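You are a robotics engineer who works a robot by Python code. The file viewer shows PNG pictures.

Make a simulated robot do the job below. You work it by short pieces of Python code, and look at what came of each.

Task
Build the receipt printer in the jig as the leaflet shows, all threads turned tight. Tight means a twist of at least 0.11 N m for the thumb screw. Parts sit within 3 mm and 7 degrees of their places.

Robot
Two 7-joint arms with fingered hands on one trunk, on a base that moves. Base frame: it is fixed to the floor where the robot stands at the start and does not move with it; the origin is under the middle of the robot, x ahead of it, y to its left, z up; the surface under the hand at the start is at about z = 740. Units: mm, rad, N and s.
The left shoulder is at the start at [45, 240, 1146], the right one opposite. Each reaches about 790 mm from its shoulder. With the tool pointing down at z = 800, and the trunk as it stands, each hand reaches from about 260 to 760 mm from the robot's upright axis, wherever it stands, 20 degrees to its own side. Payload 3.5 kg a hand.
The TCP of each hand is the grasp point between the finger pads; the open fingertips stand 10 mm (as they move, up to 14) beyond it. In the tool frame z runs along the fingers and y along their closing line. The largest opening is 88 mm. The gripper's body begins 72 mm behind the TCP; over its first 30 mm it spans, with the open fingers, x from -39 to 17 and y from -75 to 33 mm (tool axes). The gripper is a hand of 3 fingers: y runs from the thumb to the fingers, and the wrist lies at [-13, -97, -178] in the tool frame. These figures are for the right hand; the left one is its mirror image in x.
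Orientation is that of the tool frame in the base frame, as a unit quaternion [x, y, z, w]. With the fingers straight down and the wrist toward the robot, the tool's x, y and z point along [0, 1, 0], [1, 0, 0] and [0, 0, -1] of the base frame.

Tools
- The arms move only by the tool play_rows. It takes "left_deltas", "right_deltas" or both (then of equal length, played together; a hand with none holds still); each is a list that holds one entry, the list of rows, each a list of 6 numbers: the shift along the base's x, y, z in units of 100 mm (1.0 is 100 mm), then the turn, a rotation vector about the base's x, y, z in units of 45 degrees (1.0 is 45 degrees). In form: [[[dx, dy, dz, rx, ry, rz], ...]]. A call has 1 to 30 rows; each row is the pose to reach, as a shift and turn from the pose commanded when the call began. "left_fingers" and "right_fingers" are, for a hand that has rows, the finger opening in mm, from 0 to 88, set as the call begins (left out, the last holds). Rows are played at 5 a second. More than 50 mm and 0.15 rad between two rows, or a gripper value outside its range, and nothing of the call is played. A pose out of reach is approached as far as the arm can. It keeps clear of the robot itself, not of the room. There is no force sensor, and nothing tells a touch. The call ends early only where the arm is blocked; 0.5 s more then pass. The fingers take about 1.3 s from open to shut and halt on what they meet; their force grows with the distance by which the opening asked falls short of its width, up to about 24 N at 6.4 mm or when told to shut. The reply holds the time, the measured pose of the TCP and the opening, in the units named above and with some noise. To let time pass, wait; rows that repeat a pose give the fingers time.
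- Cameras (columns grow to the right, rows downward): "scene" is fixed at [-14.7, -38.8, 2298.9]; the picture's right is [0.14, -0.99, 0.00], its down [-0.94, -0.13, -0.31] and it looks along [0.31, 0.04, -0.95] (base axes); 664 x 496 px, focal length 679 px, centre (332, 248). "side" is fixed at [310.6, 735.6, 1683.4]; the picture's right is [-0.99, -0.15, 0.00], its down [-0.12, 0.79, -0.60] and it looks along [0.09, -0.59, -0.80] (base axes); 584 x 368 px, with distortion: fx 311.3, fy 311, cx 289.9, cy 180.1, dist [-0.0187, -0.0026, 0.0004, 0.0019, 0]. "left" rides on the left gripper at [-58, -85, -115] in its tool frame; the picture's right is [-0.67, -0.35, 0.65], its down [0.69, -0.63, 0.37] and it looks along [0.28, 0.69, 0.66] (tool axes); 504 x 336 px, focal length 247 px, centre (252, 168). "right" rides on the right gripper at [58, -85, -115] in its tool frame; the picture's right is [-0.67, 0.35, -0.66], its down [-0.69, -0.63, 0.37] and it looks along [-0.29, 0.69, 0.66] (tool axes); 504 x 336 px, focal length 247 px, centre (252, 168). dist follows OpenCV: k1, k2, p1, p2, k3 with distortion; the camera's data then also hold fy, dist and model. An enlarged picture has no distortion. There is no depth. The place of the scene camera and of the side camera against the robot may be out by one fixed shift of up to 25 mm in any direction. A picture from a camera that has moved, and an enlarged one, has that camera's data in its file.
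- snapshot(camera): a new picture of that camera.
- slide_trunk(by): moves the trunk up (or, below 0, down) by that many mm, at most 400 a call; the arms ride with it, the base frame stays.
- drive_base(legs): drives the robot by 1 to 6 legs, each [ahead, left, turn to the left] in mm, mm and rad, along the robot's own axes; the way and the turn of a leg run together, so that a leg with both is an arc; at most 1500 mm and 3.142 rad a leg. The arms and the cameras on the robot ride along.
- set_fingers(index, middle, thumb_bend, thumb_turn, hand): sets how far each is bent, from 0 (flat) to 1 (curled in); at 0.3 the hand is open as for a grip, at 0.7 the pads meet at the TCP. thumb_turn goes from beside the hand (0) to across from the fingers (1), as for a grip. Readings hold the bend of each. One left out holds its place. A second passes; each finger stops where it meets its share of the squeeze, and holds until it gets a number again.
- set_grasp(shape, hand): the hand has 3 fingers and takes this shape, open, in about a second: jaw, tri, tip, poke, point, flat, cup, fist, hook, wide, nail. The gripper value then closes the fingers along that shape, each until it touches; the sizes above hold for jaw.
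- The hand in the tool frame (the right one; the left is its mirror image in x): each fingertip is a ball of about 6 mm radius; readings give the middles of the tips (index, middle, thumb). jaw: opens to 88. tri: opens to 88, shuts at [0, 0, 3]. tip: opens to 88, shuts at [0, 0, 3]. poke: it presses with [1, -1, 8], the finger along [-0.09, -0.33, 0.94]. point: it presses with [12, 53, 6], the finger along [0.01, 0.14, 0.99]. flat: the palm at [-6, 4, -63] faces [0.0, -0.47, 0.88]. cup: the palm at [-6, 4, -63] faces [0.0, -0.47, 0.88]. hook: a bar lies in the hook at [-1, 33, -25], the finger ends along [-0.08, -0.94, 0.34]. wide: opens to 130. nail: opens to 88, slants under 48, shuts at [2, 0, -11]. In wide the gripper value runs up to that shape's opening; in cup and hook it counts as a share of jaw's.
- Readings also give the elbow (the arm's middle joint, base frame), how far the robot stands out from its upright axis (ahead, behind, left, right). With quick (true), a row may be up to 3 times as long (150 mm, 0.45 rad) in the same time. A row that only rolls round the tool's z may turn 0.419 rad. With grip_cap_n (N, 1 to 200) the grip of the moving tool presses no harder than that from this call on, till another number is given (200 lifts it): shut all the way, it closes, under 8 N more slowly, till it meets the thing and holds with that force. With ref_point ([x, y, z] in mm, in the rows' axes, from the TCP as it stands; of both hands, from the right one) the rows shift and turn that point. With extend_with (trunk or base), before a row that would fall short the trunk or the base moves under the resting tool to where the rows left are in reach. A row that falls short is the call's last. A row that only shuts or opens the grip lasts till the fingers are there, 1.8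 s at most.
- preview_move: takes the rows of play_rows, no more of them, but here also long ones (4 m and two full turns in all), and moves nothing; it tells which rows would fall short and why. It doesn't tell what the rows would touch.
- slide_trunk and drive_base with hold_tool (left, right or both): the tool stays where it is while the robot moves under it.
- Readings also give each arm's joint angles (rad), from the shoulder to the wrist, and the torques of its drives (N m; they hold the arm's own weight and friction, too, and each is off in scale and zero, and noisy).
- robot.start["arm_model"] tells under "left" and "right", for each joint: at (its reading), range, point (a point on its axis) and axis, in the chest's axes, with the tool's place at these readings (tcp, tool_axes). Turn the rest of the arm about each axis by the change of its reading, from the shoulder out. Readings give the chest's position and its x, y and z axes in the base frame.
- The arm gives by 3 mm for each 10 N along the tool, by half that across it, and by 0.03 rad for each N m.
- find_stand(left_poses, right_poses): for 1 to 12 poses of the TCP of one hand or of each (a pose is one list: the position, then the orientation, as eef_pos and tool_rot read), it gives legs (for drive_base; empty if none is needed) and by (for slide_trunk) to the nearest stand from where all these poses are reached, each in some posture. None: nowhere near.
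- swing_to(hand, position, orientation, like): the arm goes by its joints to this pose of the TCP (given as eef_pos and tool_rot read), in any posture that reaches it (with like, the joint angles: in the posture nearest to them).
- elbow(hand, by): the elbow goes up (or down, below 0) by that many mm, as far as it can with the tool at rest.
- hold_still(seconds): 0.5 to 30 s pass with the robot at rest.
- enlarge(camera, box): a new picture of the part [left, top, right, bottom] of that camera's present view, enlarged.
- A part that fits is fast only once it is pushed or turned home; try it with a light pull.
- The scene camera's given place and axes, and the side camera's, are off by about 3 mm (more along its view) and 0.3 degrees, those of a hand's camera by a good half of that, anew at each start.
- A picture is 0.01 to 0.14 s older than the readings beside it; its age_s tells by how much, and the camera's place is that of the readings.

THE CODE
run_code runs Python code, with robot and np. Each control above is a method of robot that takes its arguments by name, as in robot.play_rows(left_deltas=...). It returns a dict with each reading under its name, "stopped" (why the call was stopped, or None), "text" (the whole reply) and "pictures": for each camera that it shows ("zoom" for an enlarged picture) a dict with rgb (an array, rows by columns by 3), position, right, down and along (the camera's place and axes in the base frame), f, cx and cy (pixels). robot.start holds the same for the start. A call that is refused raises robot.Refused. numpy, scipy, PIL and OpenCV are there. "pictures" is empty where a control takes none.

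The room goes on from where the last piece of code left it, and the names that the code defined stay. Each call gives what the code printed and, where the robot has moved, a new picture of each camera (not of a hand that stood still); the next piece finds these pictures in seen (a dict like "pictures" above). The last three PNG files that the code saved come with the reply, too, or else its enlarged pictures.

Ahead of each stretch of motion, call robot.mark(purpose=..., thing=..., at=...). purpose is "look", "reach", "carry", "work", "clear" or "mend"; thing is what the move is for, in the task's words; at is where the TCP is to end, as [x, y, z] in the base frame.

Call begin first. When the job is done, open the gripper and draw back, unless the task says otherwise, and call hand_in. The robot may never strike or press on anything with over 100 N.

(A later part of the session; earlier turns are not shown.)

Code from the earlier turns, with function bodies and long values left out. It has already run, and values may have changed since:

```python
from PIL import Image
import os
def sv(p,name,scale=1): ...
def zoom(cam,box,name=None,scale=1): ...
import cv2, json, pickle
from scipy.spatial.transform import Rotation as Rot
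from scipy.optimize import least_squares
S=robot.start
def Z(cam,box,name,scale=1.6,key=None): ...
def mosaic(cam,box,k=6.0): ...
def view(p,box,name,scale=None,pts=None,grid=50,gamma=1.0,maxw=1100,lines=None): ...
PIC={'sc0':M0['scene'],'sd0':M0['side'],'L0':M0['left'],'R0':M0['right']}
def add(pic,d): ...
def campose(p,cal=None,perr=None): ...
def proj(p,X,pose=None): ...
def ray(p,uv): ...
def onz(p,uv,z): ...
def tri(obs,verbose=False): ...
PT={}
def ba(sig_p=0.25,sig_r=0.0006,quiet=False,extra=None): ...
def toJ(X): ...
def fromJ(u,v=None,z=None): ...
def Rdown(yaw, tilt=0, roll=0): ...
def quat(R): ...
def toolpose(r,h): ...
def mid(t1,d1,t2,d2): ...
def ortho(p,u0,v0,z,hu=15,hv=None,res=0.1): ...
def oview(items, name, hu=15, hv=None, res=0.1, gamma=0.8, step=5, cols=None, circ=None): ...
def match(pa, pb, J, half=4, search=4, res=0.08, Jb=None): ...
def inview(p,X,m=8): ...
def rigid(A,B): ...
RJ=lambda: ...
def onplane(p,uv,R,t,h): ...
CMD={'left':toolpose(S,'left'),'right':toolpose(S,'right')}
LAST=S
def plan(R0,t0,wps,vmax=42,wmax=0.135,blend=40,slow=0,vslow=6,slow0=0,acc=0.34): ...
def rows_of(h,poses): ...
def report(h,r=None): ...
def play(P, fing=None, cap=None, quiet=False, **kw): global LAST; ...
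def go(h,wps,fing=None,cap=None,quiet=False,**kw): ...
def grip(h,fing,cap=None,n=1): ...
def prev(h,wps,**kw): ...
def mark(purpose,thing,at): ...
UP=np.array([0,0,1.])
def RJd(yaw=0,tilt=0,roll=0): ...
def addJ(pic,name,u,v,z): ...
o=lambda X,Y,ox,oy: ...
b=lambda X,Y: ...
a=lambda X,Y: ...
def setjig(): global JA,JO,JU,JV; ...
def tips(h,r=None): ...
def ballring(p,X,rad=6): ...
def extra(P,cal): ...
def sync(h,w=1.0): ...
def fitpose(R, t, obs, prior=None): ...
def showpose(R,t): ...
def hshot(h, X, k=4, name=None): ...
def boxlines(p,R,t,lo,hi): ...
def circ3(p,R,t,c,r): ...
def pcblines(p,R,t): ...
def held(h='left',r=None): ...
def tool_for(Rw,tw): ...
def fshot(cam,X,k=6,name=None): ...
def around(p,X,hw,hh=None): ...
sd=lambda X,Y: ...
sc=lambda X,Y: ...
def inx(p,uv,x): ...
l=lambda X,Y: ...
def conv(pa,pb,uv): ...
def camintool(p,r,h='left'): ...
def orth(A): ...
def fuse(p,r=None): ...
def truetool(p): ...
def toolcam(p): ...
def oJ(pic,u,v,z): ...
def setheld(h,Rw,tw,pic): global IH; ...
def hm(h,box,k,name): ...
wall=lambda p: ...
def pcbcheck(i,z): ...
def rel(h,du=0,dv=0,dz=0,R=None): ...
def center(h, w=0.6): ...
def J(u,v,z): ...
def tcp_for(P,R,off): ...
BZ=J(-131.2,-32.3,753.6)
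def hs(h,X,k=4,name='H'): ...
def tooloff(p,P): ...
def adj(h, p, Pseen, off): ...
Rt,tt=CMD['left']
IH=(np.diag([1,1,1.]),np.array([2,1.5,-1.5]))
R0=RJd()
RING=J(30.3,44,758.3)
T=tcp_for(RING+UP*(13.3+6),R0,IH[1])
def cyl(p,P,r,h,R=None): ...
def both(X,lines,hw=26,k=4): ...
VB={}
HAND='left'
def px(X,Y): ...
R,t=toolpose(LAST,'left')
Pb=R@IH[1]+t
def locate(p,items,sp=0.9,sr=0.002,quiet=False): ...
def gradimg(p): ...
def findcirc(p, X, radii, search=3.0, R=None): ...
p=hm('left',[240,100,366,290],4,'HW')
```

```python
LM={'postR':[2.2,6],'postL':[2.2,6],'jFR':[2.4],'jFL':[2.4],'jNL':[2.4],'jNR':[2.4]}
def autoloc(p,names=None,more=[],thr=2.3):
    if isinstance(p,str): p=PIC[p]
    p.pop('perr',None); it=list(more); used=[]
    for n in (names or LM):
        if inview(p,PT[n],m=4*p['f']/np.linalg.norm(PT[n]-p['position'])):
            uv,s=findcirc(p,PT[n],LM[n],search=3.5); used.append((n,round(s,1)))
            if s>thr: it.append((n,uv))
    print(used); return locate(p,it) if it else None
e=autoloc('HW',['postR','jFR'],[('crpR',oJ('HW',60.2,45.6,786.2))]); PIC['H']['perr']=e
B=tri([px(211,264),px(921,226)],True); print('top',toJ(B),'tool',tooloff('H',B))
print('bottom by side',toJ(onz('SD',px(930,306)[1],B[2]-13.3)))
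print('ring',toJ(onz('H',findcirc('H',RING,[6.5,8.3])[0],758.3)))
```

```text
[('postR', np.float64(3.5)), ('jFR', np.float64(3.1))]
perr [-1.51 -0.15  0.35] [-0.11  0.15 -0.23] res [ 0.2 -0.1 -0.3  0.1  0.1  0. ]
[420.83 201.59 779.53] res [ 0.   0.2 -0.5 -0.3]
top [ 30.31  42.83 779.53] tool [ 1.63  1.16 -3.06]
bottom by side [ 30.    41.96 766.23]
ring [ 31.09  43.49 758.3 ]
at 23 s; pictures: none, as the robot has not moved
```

```python
go('left',[rel('left',0.4,1.6,-6.8)],vmax=4); TQ0=np.array(LAST['left_joint torques']); print(TQ0)
Pb=B+JU*0.4+JV*1.6-UP*6.8
both(RING+UP*8,lambda q:cyl(q,Pb,6,13.3)+[(c,(0,255,255)) for c in (circ3(q,RJ(),RING,(0,0,0),8.3),circ3(q,RJ(),RING,(0,0,0),6.5))],hw=20)
```

```text
left t=24.3 J [ 33.17  44.76 769.6 ] off [0.47 0.66 0.3 ] rot off [ 0.16 -0.02  0.07] open 4.7 
[ 6.5   4.09  1.82  4.54 -0.26 -0.04  0.2 ]
at 24 s; pictures: scene, left, side, ab.png
```

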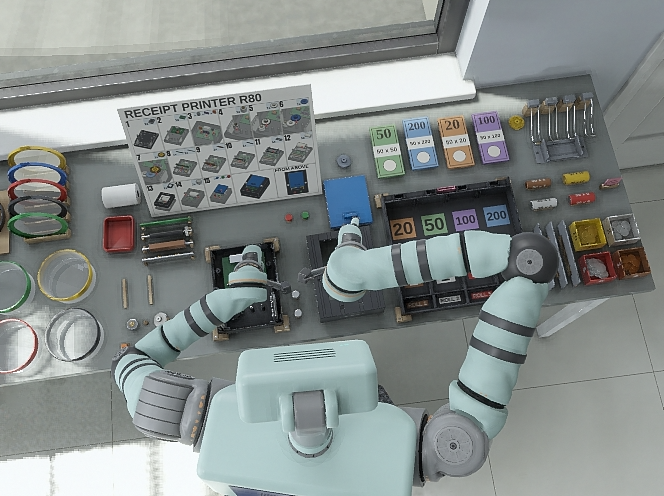

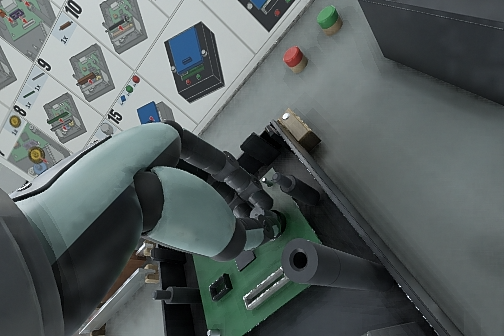

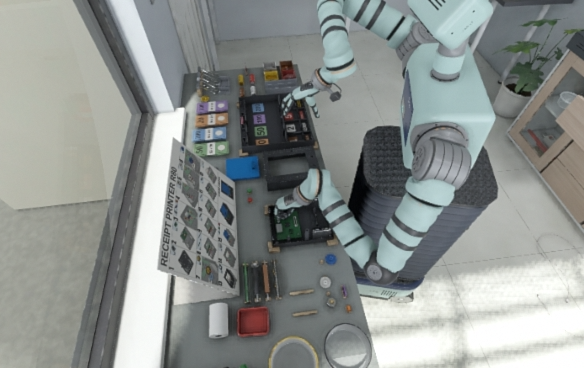

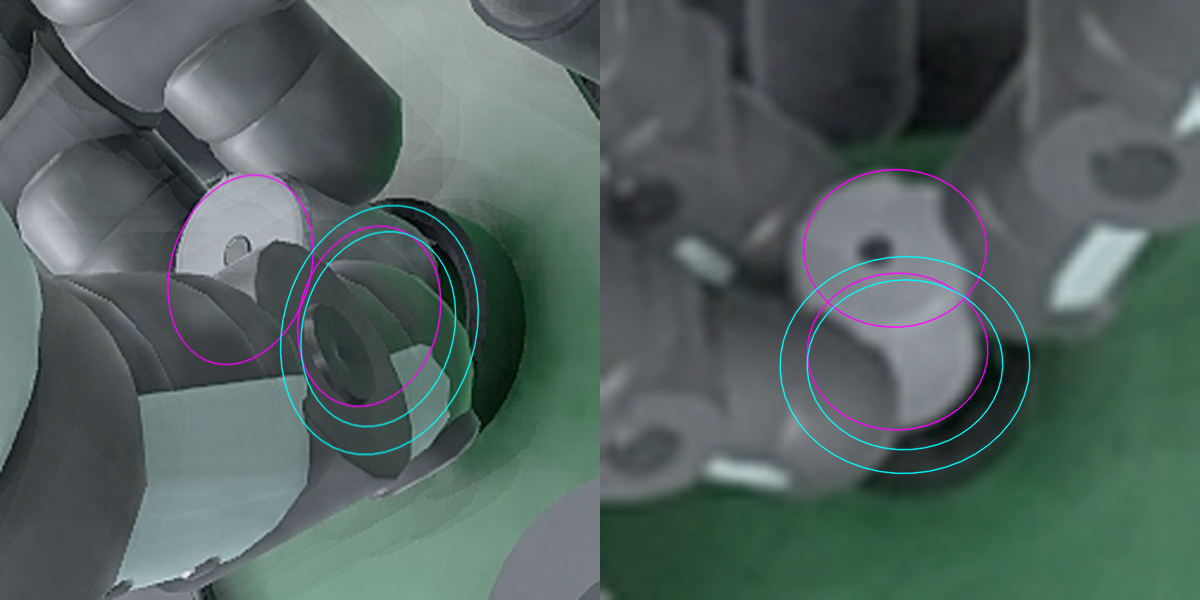

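```python
mark('work','buzzer',rel('left',0,-0.4,-5)[0])
go('left',[rel('left',0,-0.4,-5)],vmax=2); print(np.array(LAST['left_joint torques'])-TQ0,LAST['left_fingertips'])
Pb=J(30.3,44,768)
both(RING+UP*8,lambda q:cyl(q,Pb,6,13.3)+[(c,(0,255,255)) for c in (circ3(q,RJ(),RING,(0,0,0),8.3),circ3(q,RJ(),RING,(0,0,0),6.5))],hw=20)
```

```text
left t=25.7 J [ 33.95  43.17 767.1 ] off [ 1.25 -0.53  2.8 ] rot off [0.25 0.05 0.07] open 5.0 
[-2.08 -0.18 -1.31 -1.79  0.51  0.02 -0.04] [[-5.2, 7.8, 3.3], [10.0, 6.6, 2.9], [-0.3, -7.3, 1.6]]
at 26 s; pictures: scene, side, ab.png
```

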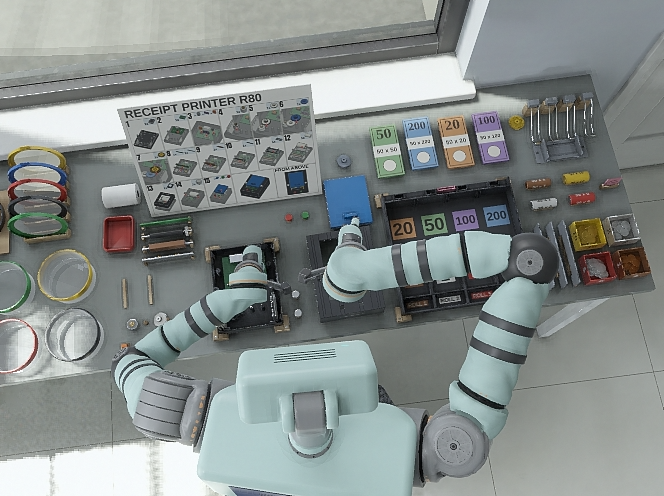

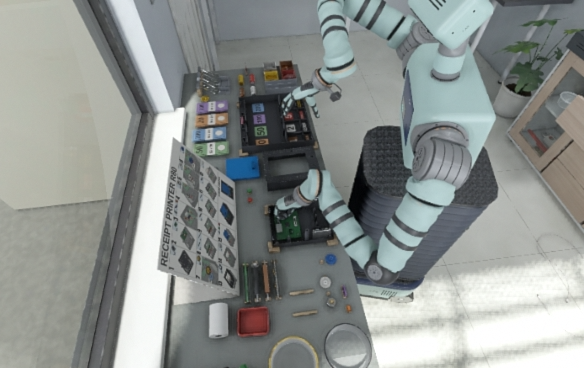

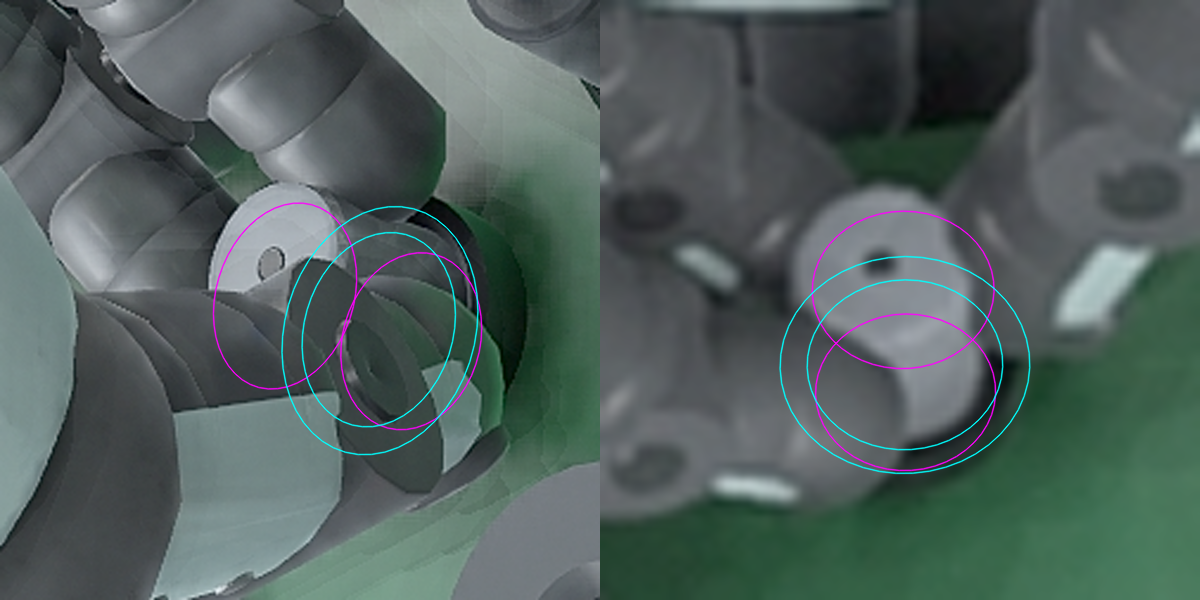

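```python
def locH(h='left',box=[240,100,366,290],names=None,more=[]):
    hm(h,box,4,'HW'); e=autoloc('HW',names,more); PIC['H']['perr']=e
locH(names=['postR','jFR'])
B=tri([px(271,262),px(879,261)],True); print('top',toJ(B),'tool',tooloff('H',B)); print(toJ(tips('left')))
oview([('HW',30.3,44,758.3,[6.5,8.3]),('SD',30.3,44,758.3,[6.5,8.3])],'c',hu=12,res=0.05,step=2,gamma=0.6)
```

```text
[('postR', np.float64(3.7)), ('jFR', np.float64(3.2))]
perr [-0.63  0.77  0.14] [-0.12  0.21 -0.24] res [-0.3 -0.   0.2  0. ]
[423.71 201.14 769.96] res [ 0.   0.  -0.1 -0. ]
top [ 31.56  45.46 769.96] tool [ 1.58  1.37 -3.03]
[[ 39.14  50.99 763.83]
 [ 23.94  49.77 764.24]
 [ 34.26  35.88 765.47]]
at 26 s; pictures: c.png
```

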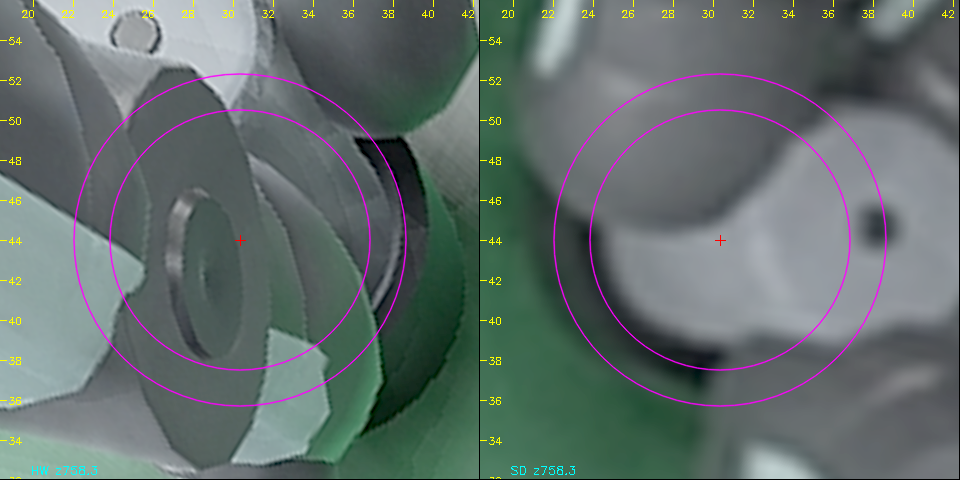

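```python
t,R=rel('left',-1,-1.2,1.8)
play({'left':[(t,R),(t,R)]},quiet=True)
mark('clear','buzzer',t+UP*17)
play({'left':[(t,R)]+plan(R,t,[(t+UP*17,R)],vmax=10)},{'left':19})
Pb=J(30.3,44,767)
both(RING+UP*8,lambda q:cyl(q,Pb,6,13.3)[:1]+[(c,(0,255,255)) for c in (circ3(q,RJ(),RING,(0,0,0),8.3),)],hw=20)
```

```text
left t=28.7 J [ 32.56  41.29 783.3 ] off [ 0.86 -1.21  0.2 ] rot off [ 0.16 -0.02  0.07] open 19.8
at 29 s; pictures: scene, left, side, ab.png
```

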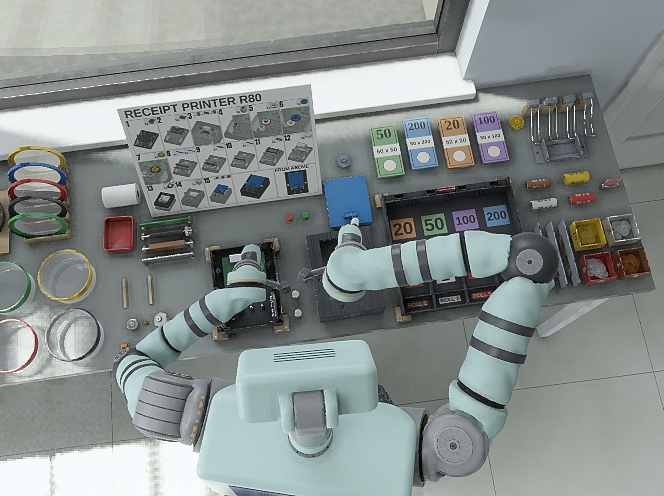

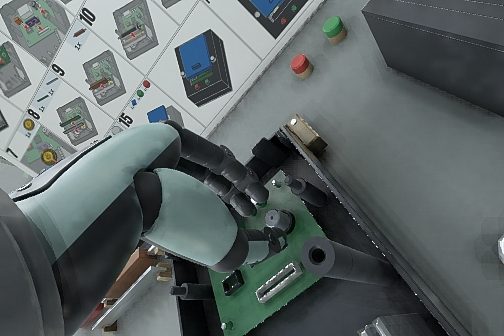

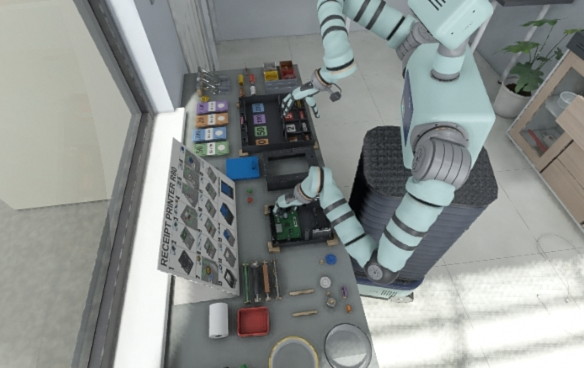

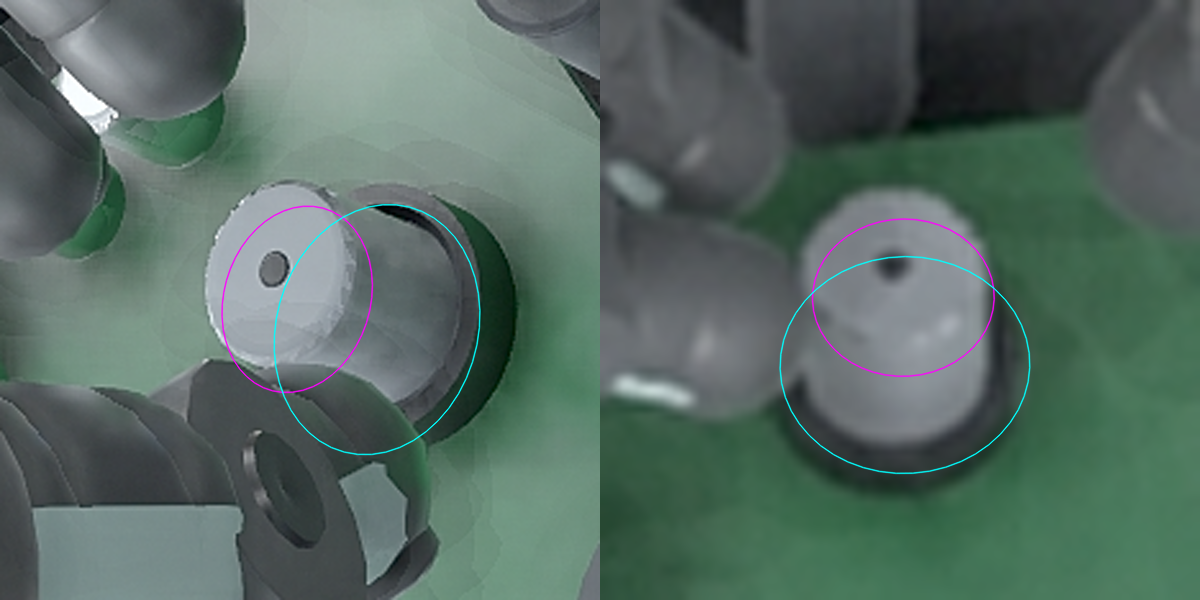

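```python
R=CMD['left'][0]
mark('work','buzzer',J(32,42.5,775))
t,_=rel('left',-0.3,0.8,0)
play({'left':[(t,R)]},{'left':0},cap=200); print(LAST['left_fingertips'])
TQ0=np.array(LAST['left_joint torques'])
go('left',[rel('left',0,0,-12.5)],vmax=3); print(np.array(LAST['left_joint torques'])-TQ0,LAST['left_fingertips'])
both(RING+UP*8,lambda q:cyl(q,Pb,6,13.3)[:1]+[(c,(0,255,255)) for c in (circ3(q,RJ(),RING,(0,0,0),8.3),)],hw=20)
```

```text
left t=30.0 J [ 32.76  43.01 783.7 ] off [ 1.36 -0.29  0.6 ] rot off [ 0.16 -0.02  0.07] open 0.3 
[[-5.8, 4.2, 2.6], [9.1, 2.7, 3.4], [0.0, -4.1, 2.6]]
left t=31.6 J [ 31.83  43.39 776.4 ] off [0.43 0.09 5.8 ] rot off [0.41 0.02 0.23] open 0.3 
[-3.83 -0.52 -2.77 -2.59  1.28  0.3  -0.08] [[-5.7, 1.6, 1.9], [7.4, -0.3, 2.4], [0.5, 2.6, 0.5]]
at 32 s; pictures: scene, left, side, ab.png
```

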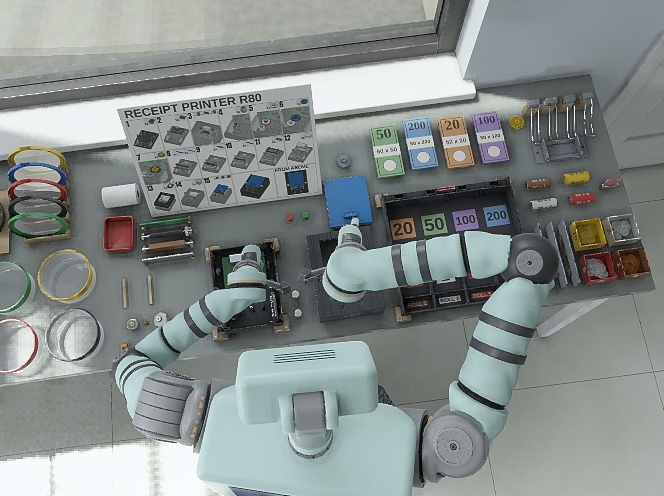

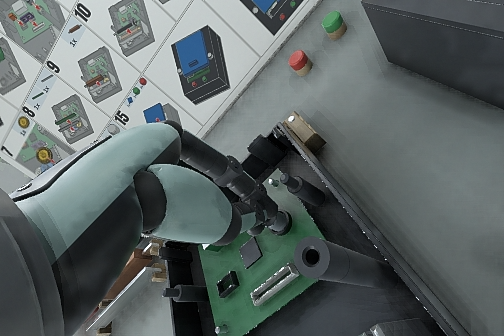

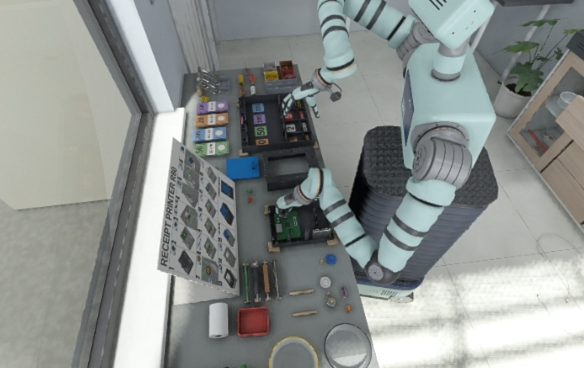

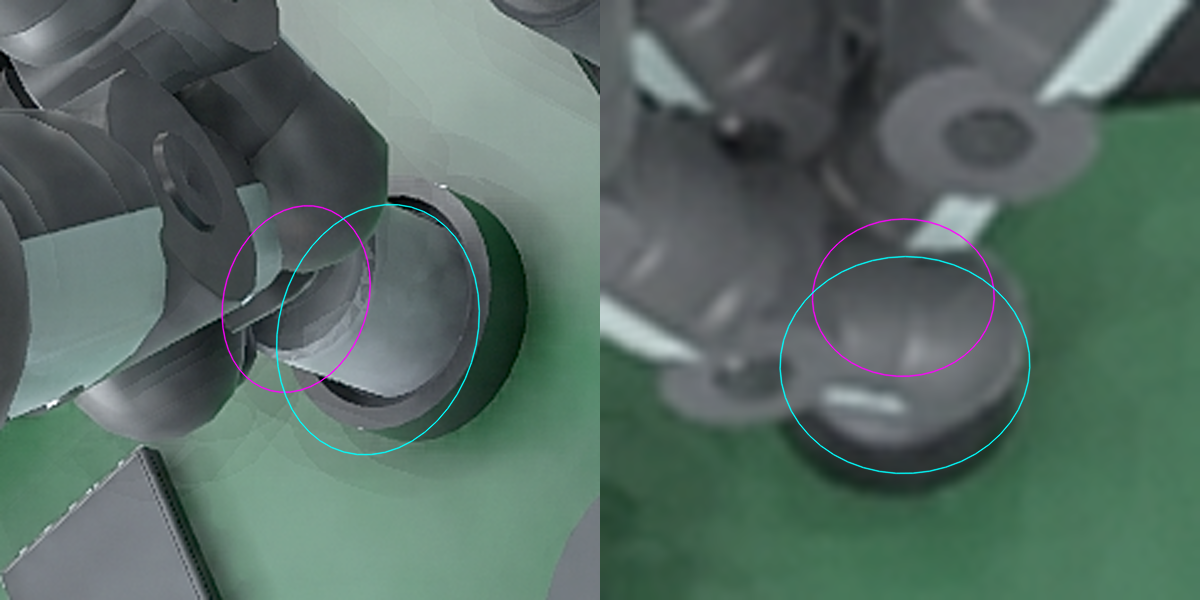

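```python
AM=S['arm_model']
def fk(h,q,chest=None):
    m=AM[h]; R=np.eye(3); t=np.zeros(3); ax=[];pt=[]
    for i in range(7):
        a=R@np.array(m['axis'][i]); a/=np.linalg.norm(a); p=R@np.array(m['point'][i])+t; ax.append(a); pt.append(p)
        Q=Rot.from_rotvec(a*(q[i]-m['at'][i])).as_matrix(); R=Q@R; t=Q@(t-p)+p
    tcp=R@np.array(m['tcp'])+t; Rt=R@orth(np.array(m['tool_axes']).T)
    if chest is None: chest=(np.array(LAST['chest axes']).T,np.array(LAST['chest position']))
    C,c=chest
    return C@Rt,C@tcp+c,np.array(ax)@C.T,np.array(pt)@C.T+c
def force(h,tq0):
    R,t,ax,pt=fk(h,LAST[h+'_joint angles']); Jv=np.cross(ax,t-pt)/1000
    d=np.array(LAST[h+'_joint torques'])-tq0; w=1/np.array([.5,.5,.3,.3,.12,.12,.12])
    F=np.linalg.lstsq(Jv*w[:,None],-d*w,rcond=None)[0]; return RJ().T@F
R,t,_,_=fk('left',LAST['left_joint angles']); print(t,LAST['left_eef_pos']); print('force on hand',force('left',TQ0))
locH(names=['postR','jFR'])
oview([('HW',30.3,44,z,[6,8.3]) for z in (753.7,758.3,770)],'c',hu=12,res=0.06,step=2,gamma=0.6)
oview([('L9b',30.3,44,758.3,[6.5,8.3]),('L9b',30.3,44,753.7,[6.5,8.3]),('L9b',-27.6,34,758.3,[(6,3)]),('L9b',-27.6,34,753.7,[(6,3)])],'d',hu=12,res=0.08,step=2,gamma=0.6)
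```

```text
[421.01 199.36 779.39] [421.8, 200.3, 776.4]
force on hand [-1.38  1.61 10.45]
[('postR', np.float64(3.4)), ('jFR', np.float64(3.1))]
perr [-1.43 -0.1   0.19] [-0.12  0.18 -0.26] res [-0.3  0.   0.2 -0. ]
at 32 s; pictures: c.png, d.png
```

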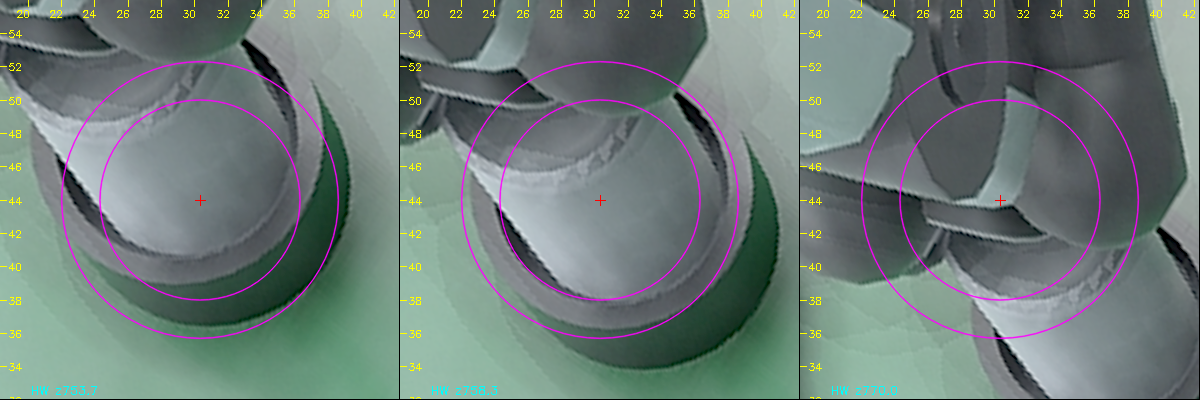

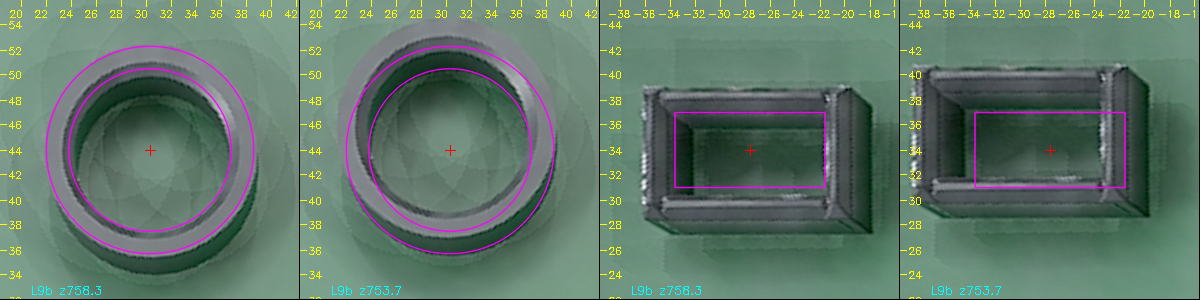

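```python
go('left',[rel('left',0,0,-4.5)],vmax=2); print(force('left',TQ0),LAST['left_fingertips'])
locH(names=['postR','jFR'])
oview([('HW',30.3,44,z,[6,8.3]) for z in (758.3,767,770)],'c',hu=12,res=0.06,step=2,gamma=0.6)
```

```text
left t=32.7 J [ 32.97  44.09 777.5 ] off [ 1.57  0.79 11.4 ] rot off [ 0.71 -0.19  0.23] open 0.3 
[-2.84  0.97 21.7 ] [[-5.7, 0.9, 1.5], [7.4, -0.3, 2.4], [0.5, 2.6, 0.5]]
[('postR', np.float64(3.5)), ('jFR', np.float64(3.1))]
perr [-1.    0.35 -0.42] [-0.11  0.21 -0.2 ] res [-0.2  0.   0.2  0. ]
at 33 s; pictures: scene, side, c.png
```

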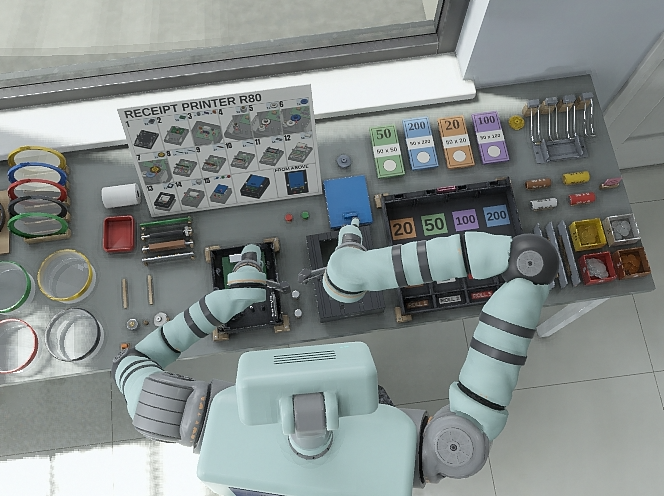

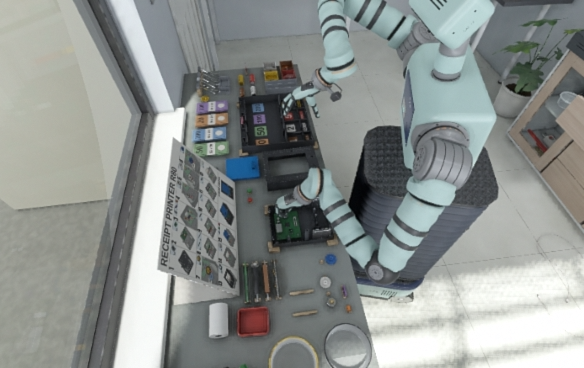

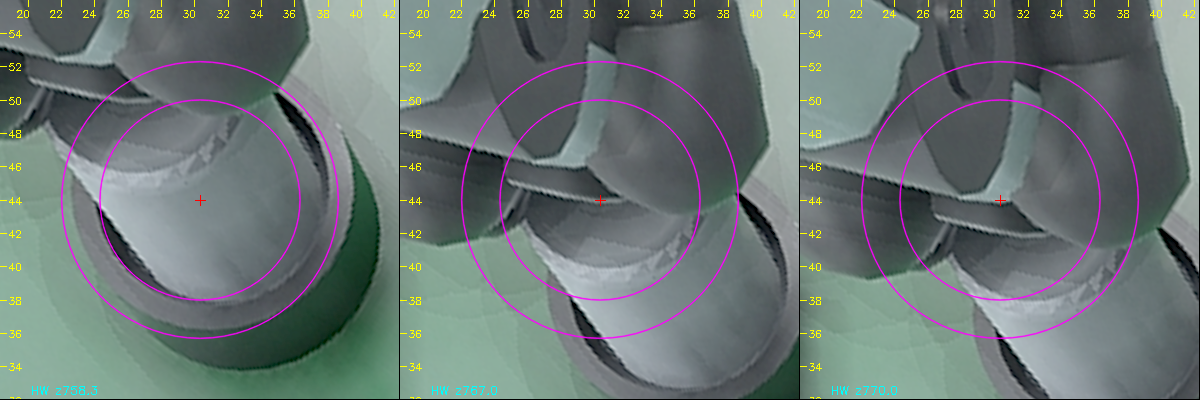

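```python
go('left',[rel('left',0,0,17)],vmax=8)
oview([('sc0',-131.2,-32.3,z,[6]) for z in (753.6,741,738)]+[('sd0',-131.2,-32.3,z,[6]) for z in (753.6,741,738)],'c',hu=12,res=0.08,step=2,gamma=0.8,cols=3)
p=zoom('scene',[150,158,172,174.5]); sv(p,'d.png',1.2)
hm('left',[240,100,366,290],4,'HW'); autoloc('HW',['postR','jFR']); fshot('side',RING,name='SD'); fshot('scene',RING,name='SC')
oview([(k,30.3,44,z,[6,8.3]) for k in('HW','SD') for z in (758.3,767,770)],'e',hu=12,res=0.07,step=2,gamma=0.6,cols=3)
```

```text
left t=34.2 J [ 32.84  43.29 785.1 ] off [ 1.44 -0.01  2.  ] rot off [ 0.16 -0.02  0.23] open 0.3 
[('postR', np.float64(3.7)), ('jFR', np.float64(3.3))]
perr [-0.85 -0.44 -0.13] [-0.14  0.18 -0.3 ] res [-0.2  0.1  0.2 -0. ]
at 34 s; pictures: scene, left, side, c.png, d.png, e.png
```

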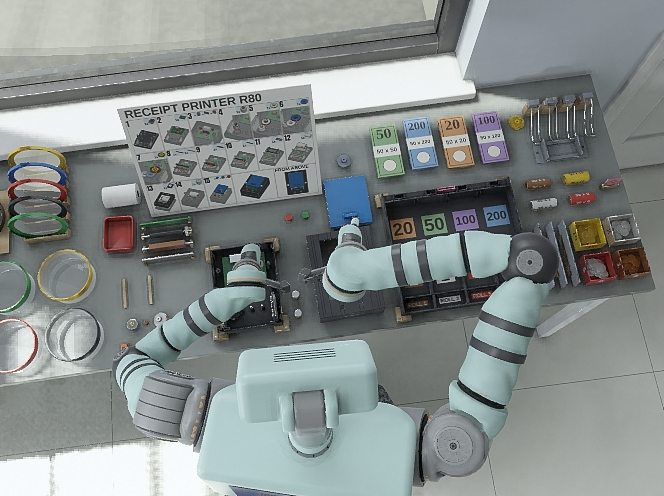

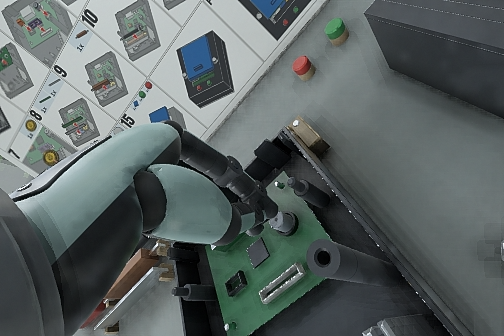

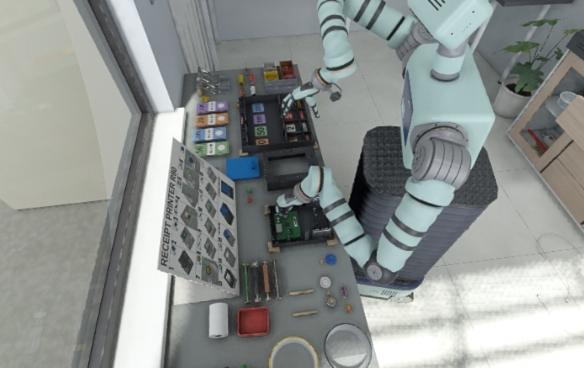

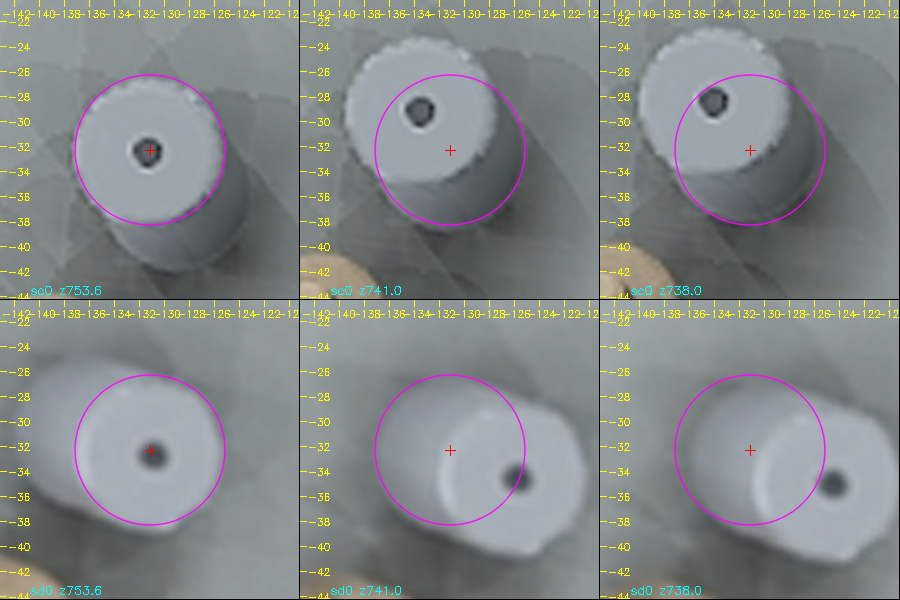

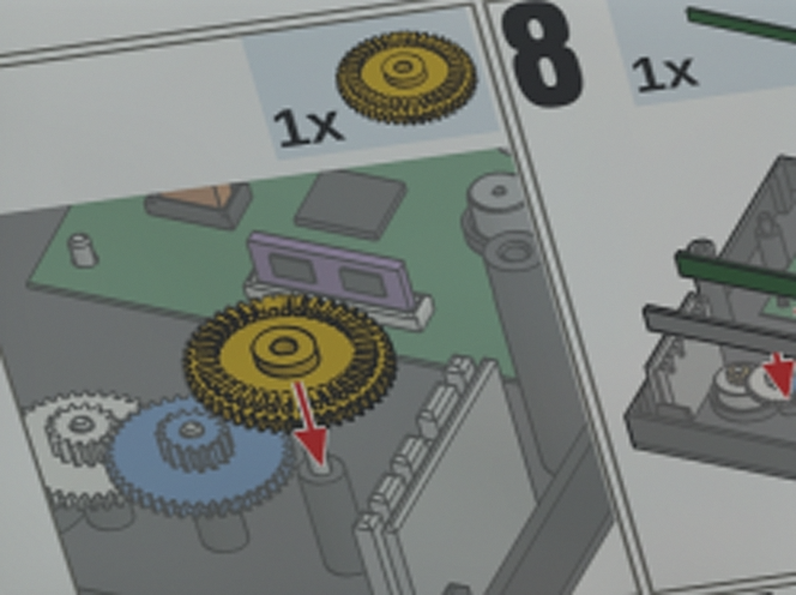

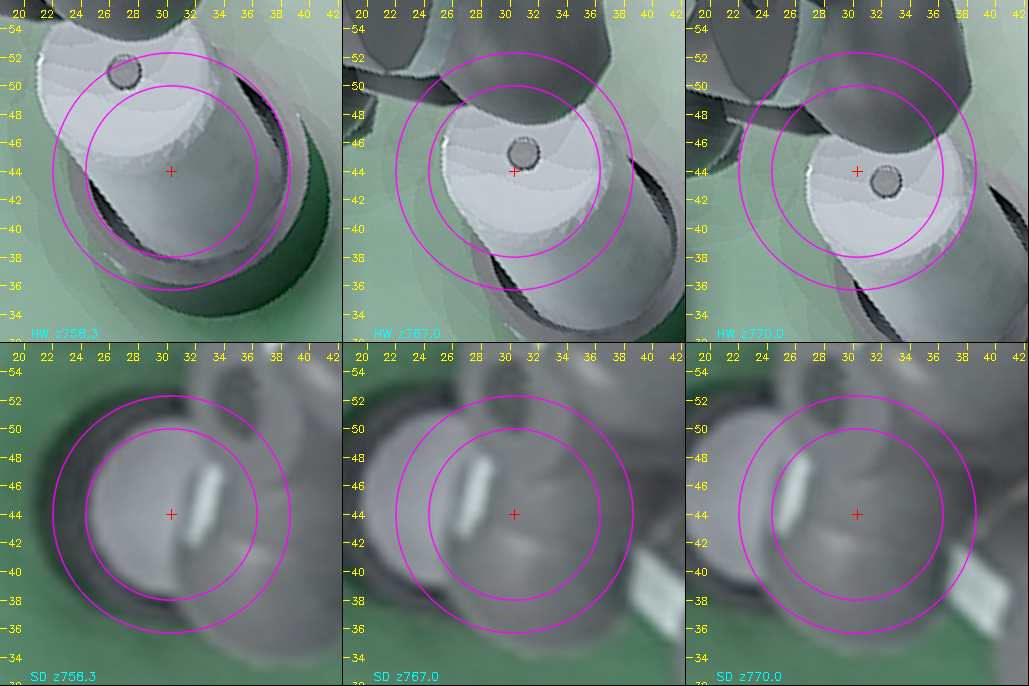

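```python
CMD['left']=(CMD['left'][0],CMD['left'][1]+JU*0.9+UP*0.8)
CARD=J(-240.7,-95.3,756.8); Rg=RJd()
G=tcp_for(CARD,Rg,(1,0,-0.5))
mark('reach','purple card',G)
go('left',[(J(25,44,818),Rg),(J(-120,40,820),Rg),(G+UP*50,Rg),(G+UP*9,Rg)],fing=16,blend=30,vmax=40,cap=10)
p=hs('left',CARD,3)
oview([('H',*toJ(CARD),[(15,1.5)])],'a',hu=22,hv=10,res=0.05,step=2); print(toJ(truetool(p)[1]),LAST['left_fingertips'])
fshot('scene',J(0,10,760),name='scB'); fshot('side',J(0,0,760),name='sdB')
oview([(k,30.3,44,z,[1.2,6,8.3]) for k in('scB','sdB') for z in (758.3,767,770)],'e',hu=12,res=0.08,step=2,gamma=0.6,cols=3)
```

```text
left t=37.2 J [-239.95  -96.37  766.6 ] off [-0.25 -1.07  1.3 ] rot off [ 0.16 -0.02  0.23] open 14.0 
[-240.44  -96.35  765.63] [[-5.0, 14.7, 2.3], [8.7, 13.8, 3.1], [-0.1, -13.9, 2.3]]
at 37 s; pictures: scene, left, side, a.png, e.png
```

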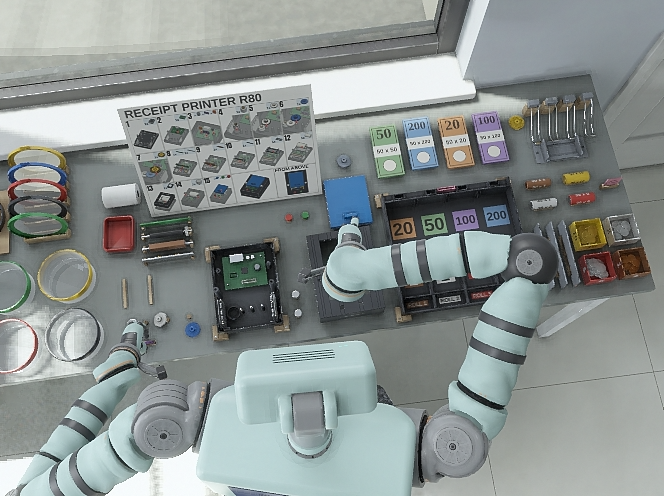

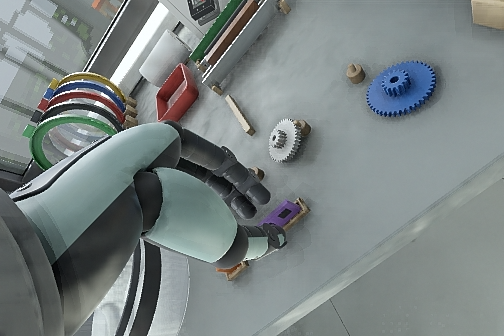

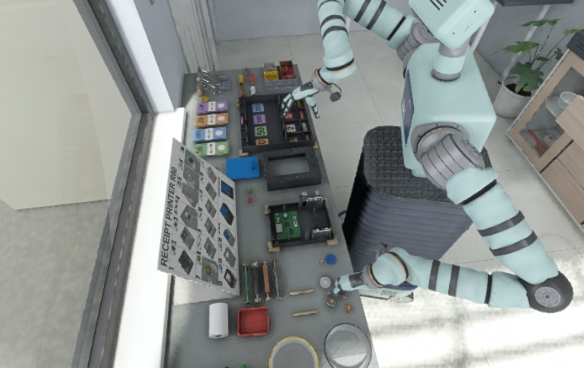

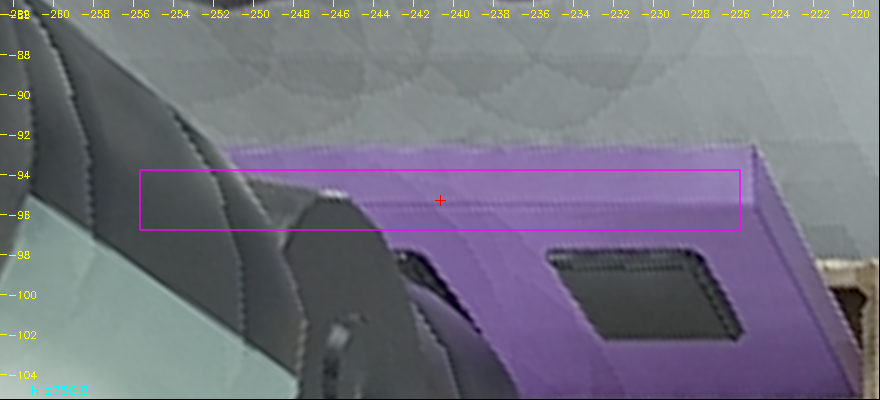

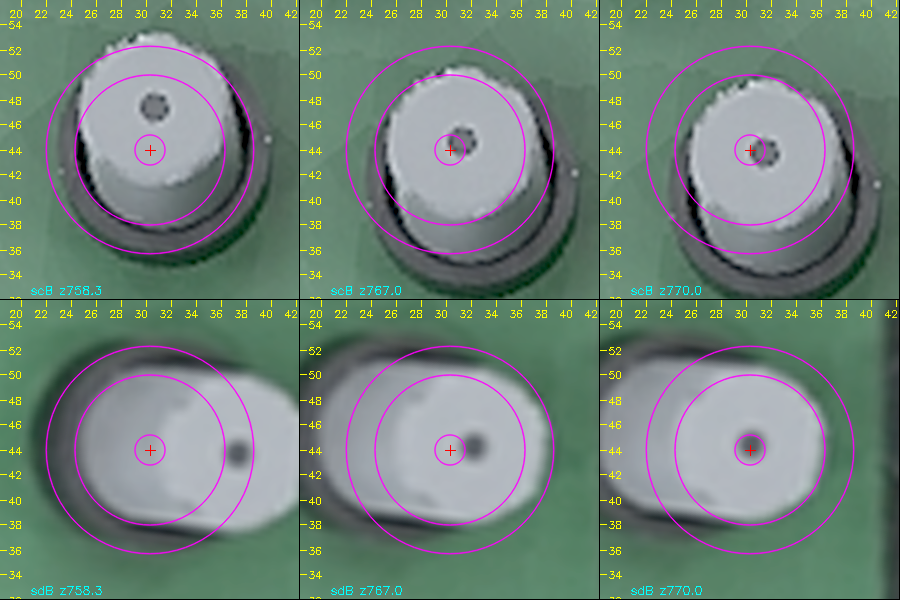

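```python
go('left',[adj('left','H',J(-240.0,-94.1,756.8),(1,0,-0.7))],vmax=6)
grip('left',0,cap=12); print(LAST['left_fingertips'])
center('left',0.5)
Rt,tt=CMD['left']; R0=RJd()
SLOT=J(8.6,14.1,758.3); IH=(np.eye(3),np.array([1,0,-0.7]))
T=tcp_for(SLOT+UP*(16+6),R0,IH[1])
mark('carry','purple card',T-UP*10)
go('left',[(tt+UP*45,Rt),(J(-140,15,820),R0),(J(-25,22,820),R0),(T+UP*22,R0),(T,R0)],blend=25,vmax=40,slow0=8)
print(LAST['left_fingertips'])
R,t=toolpose(LAST,'left'); Pb=R@IH[1]+t
CY=(0,255,255)
both(SLOT+UP*12,lambda q:boxlines(q,RJ(),Pb,(-15,-1.5,-16),(15,1.5,0))+[(boxlines(q,RJ(),SLOT,(-17.5,-3.6,0),(17.5,3.6,0))[0],CY)],hw=28,k=3)
```

```text
shift [ 1.44  2.26 -9.53]
left t=38.3 J [-239.87  -92.95  755.2 ] off [-1.61  0.09 -0.57] rot off [ 0.16 -0.02  0.23] open 14.0 
left t=39.4 J [-239.22  -93.56  754.1 ] off [-0.96 -0.52 -1.67] rot off [ 0.07 -0.09  0.23] open 0.1 
[[-5.3, 5.5, 2.9], [10.4, 6.4, 4.6], [0.2, -4.9, 3.1]]
left t=42.4 J [  9.79  12.18 782.2 ] off [ 0.19 -1.92  2.6 ] rot off [ 0.16 -0.02  0.23] open 0.1 
[[-6.6, 5.5, 3.0], [9.5, 5.4, 3.1], [-0.3, -4.3, 2.9]]
at 42 s; pictures: scene, left, side, ab.png
```

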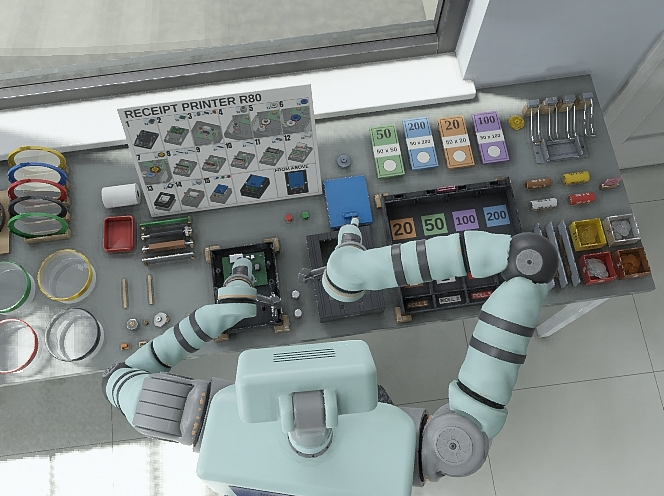

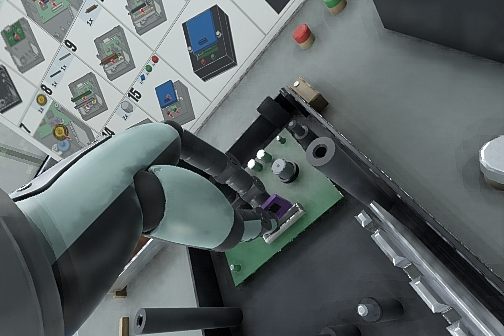

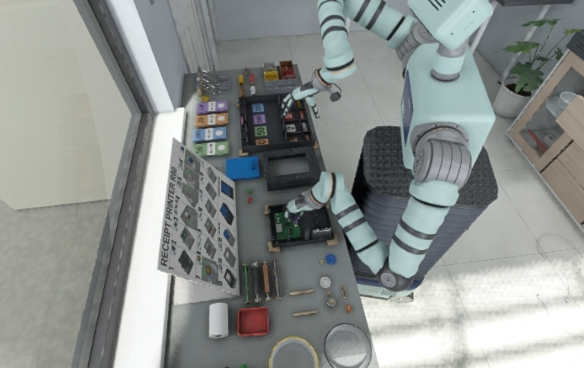

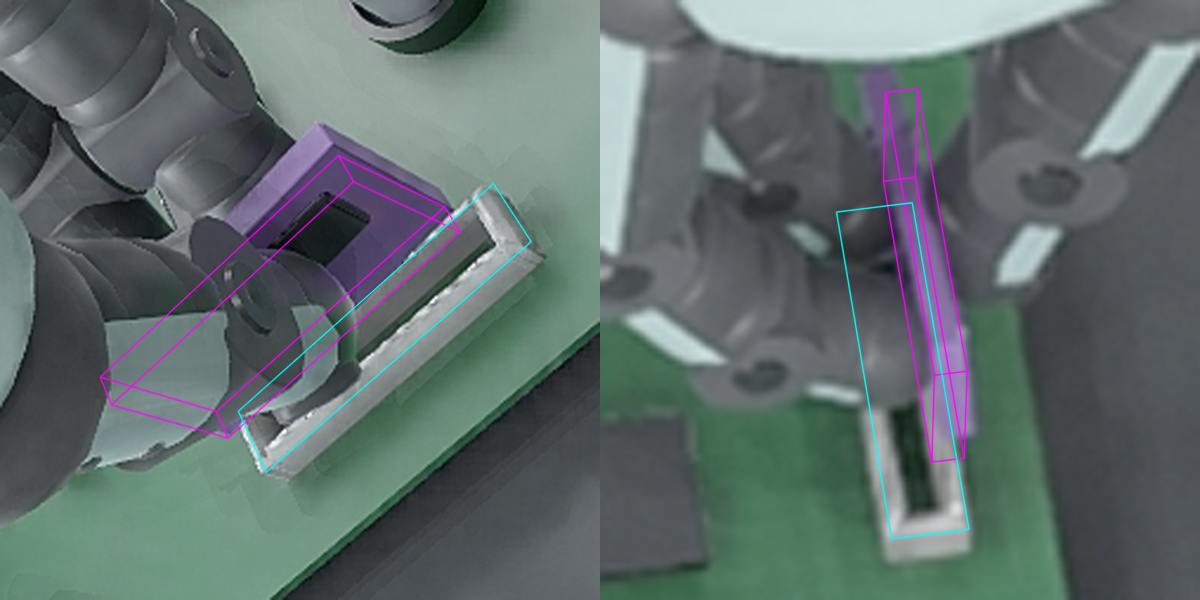

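```python
locH(box=[240,80,366,290],names=['postR','jFR'],more=[])
e=PIC['HW']['perr']
def both2(Xa,Xb,lines,hw=12,hw2=None,k=6):
    p=hs(HAND,Xa,k); p['perr']=PIC['HW'].get('perr'); s=PIC['SD']
    for q,n,X,w_ in((p,'a',Xa,hw),(s,'b',Xb,hw2 or hw)):
        w=w_*q['f']/np.linalg.norm(X-q['position']); bx=around(q,X,w); sc_=view(q,bx,n,scale=600/(bx[2]-bx[0]),grid=0,gamma=0.7,lines=lines(q)); VB[n]=(bx[0],bx[1],sc_)
    Image.fromarray(np.hstack([cv2.resize(np.array(Image.open(n+'.png')),(600,600)) for n in 'ab'])).save('ab.png'); os.remove('a.png'); os.remove('b.png')
both2(Pb+JU*10-UP*7,Pb-UP*4,lambda q:[],hw=15,hw2=20)
```

```text
[('postR', np.float64(3.2))]
perr [0.28 0.47 0.34] [-0.   -0.02 -0.01] res [-0. -0.]
at 42 s; pictures: ab.png
```

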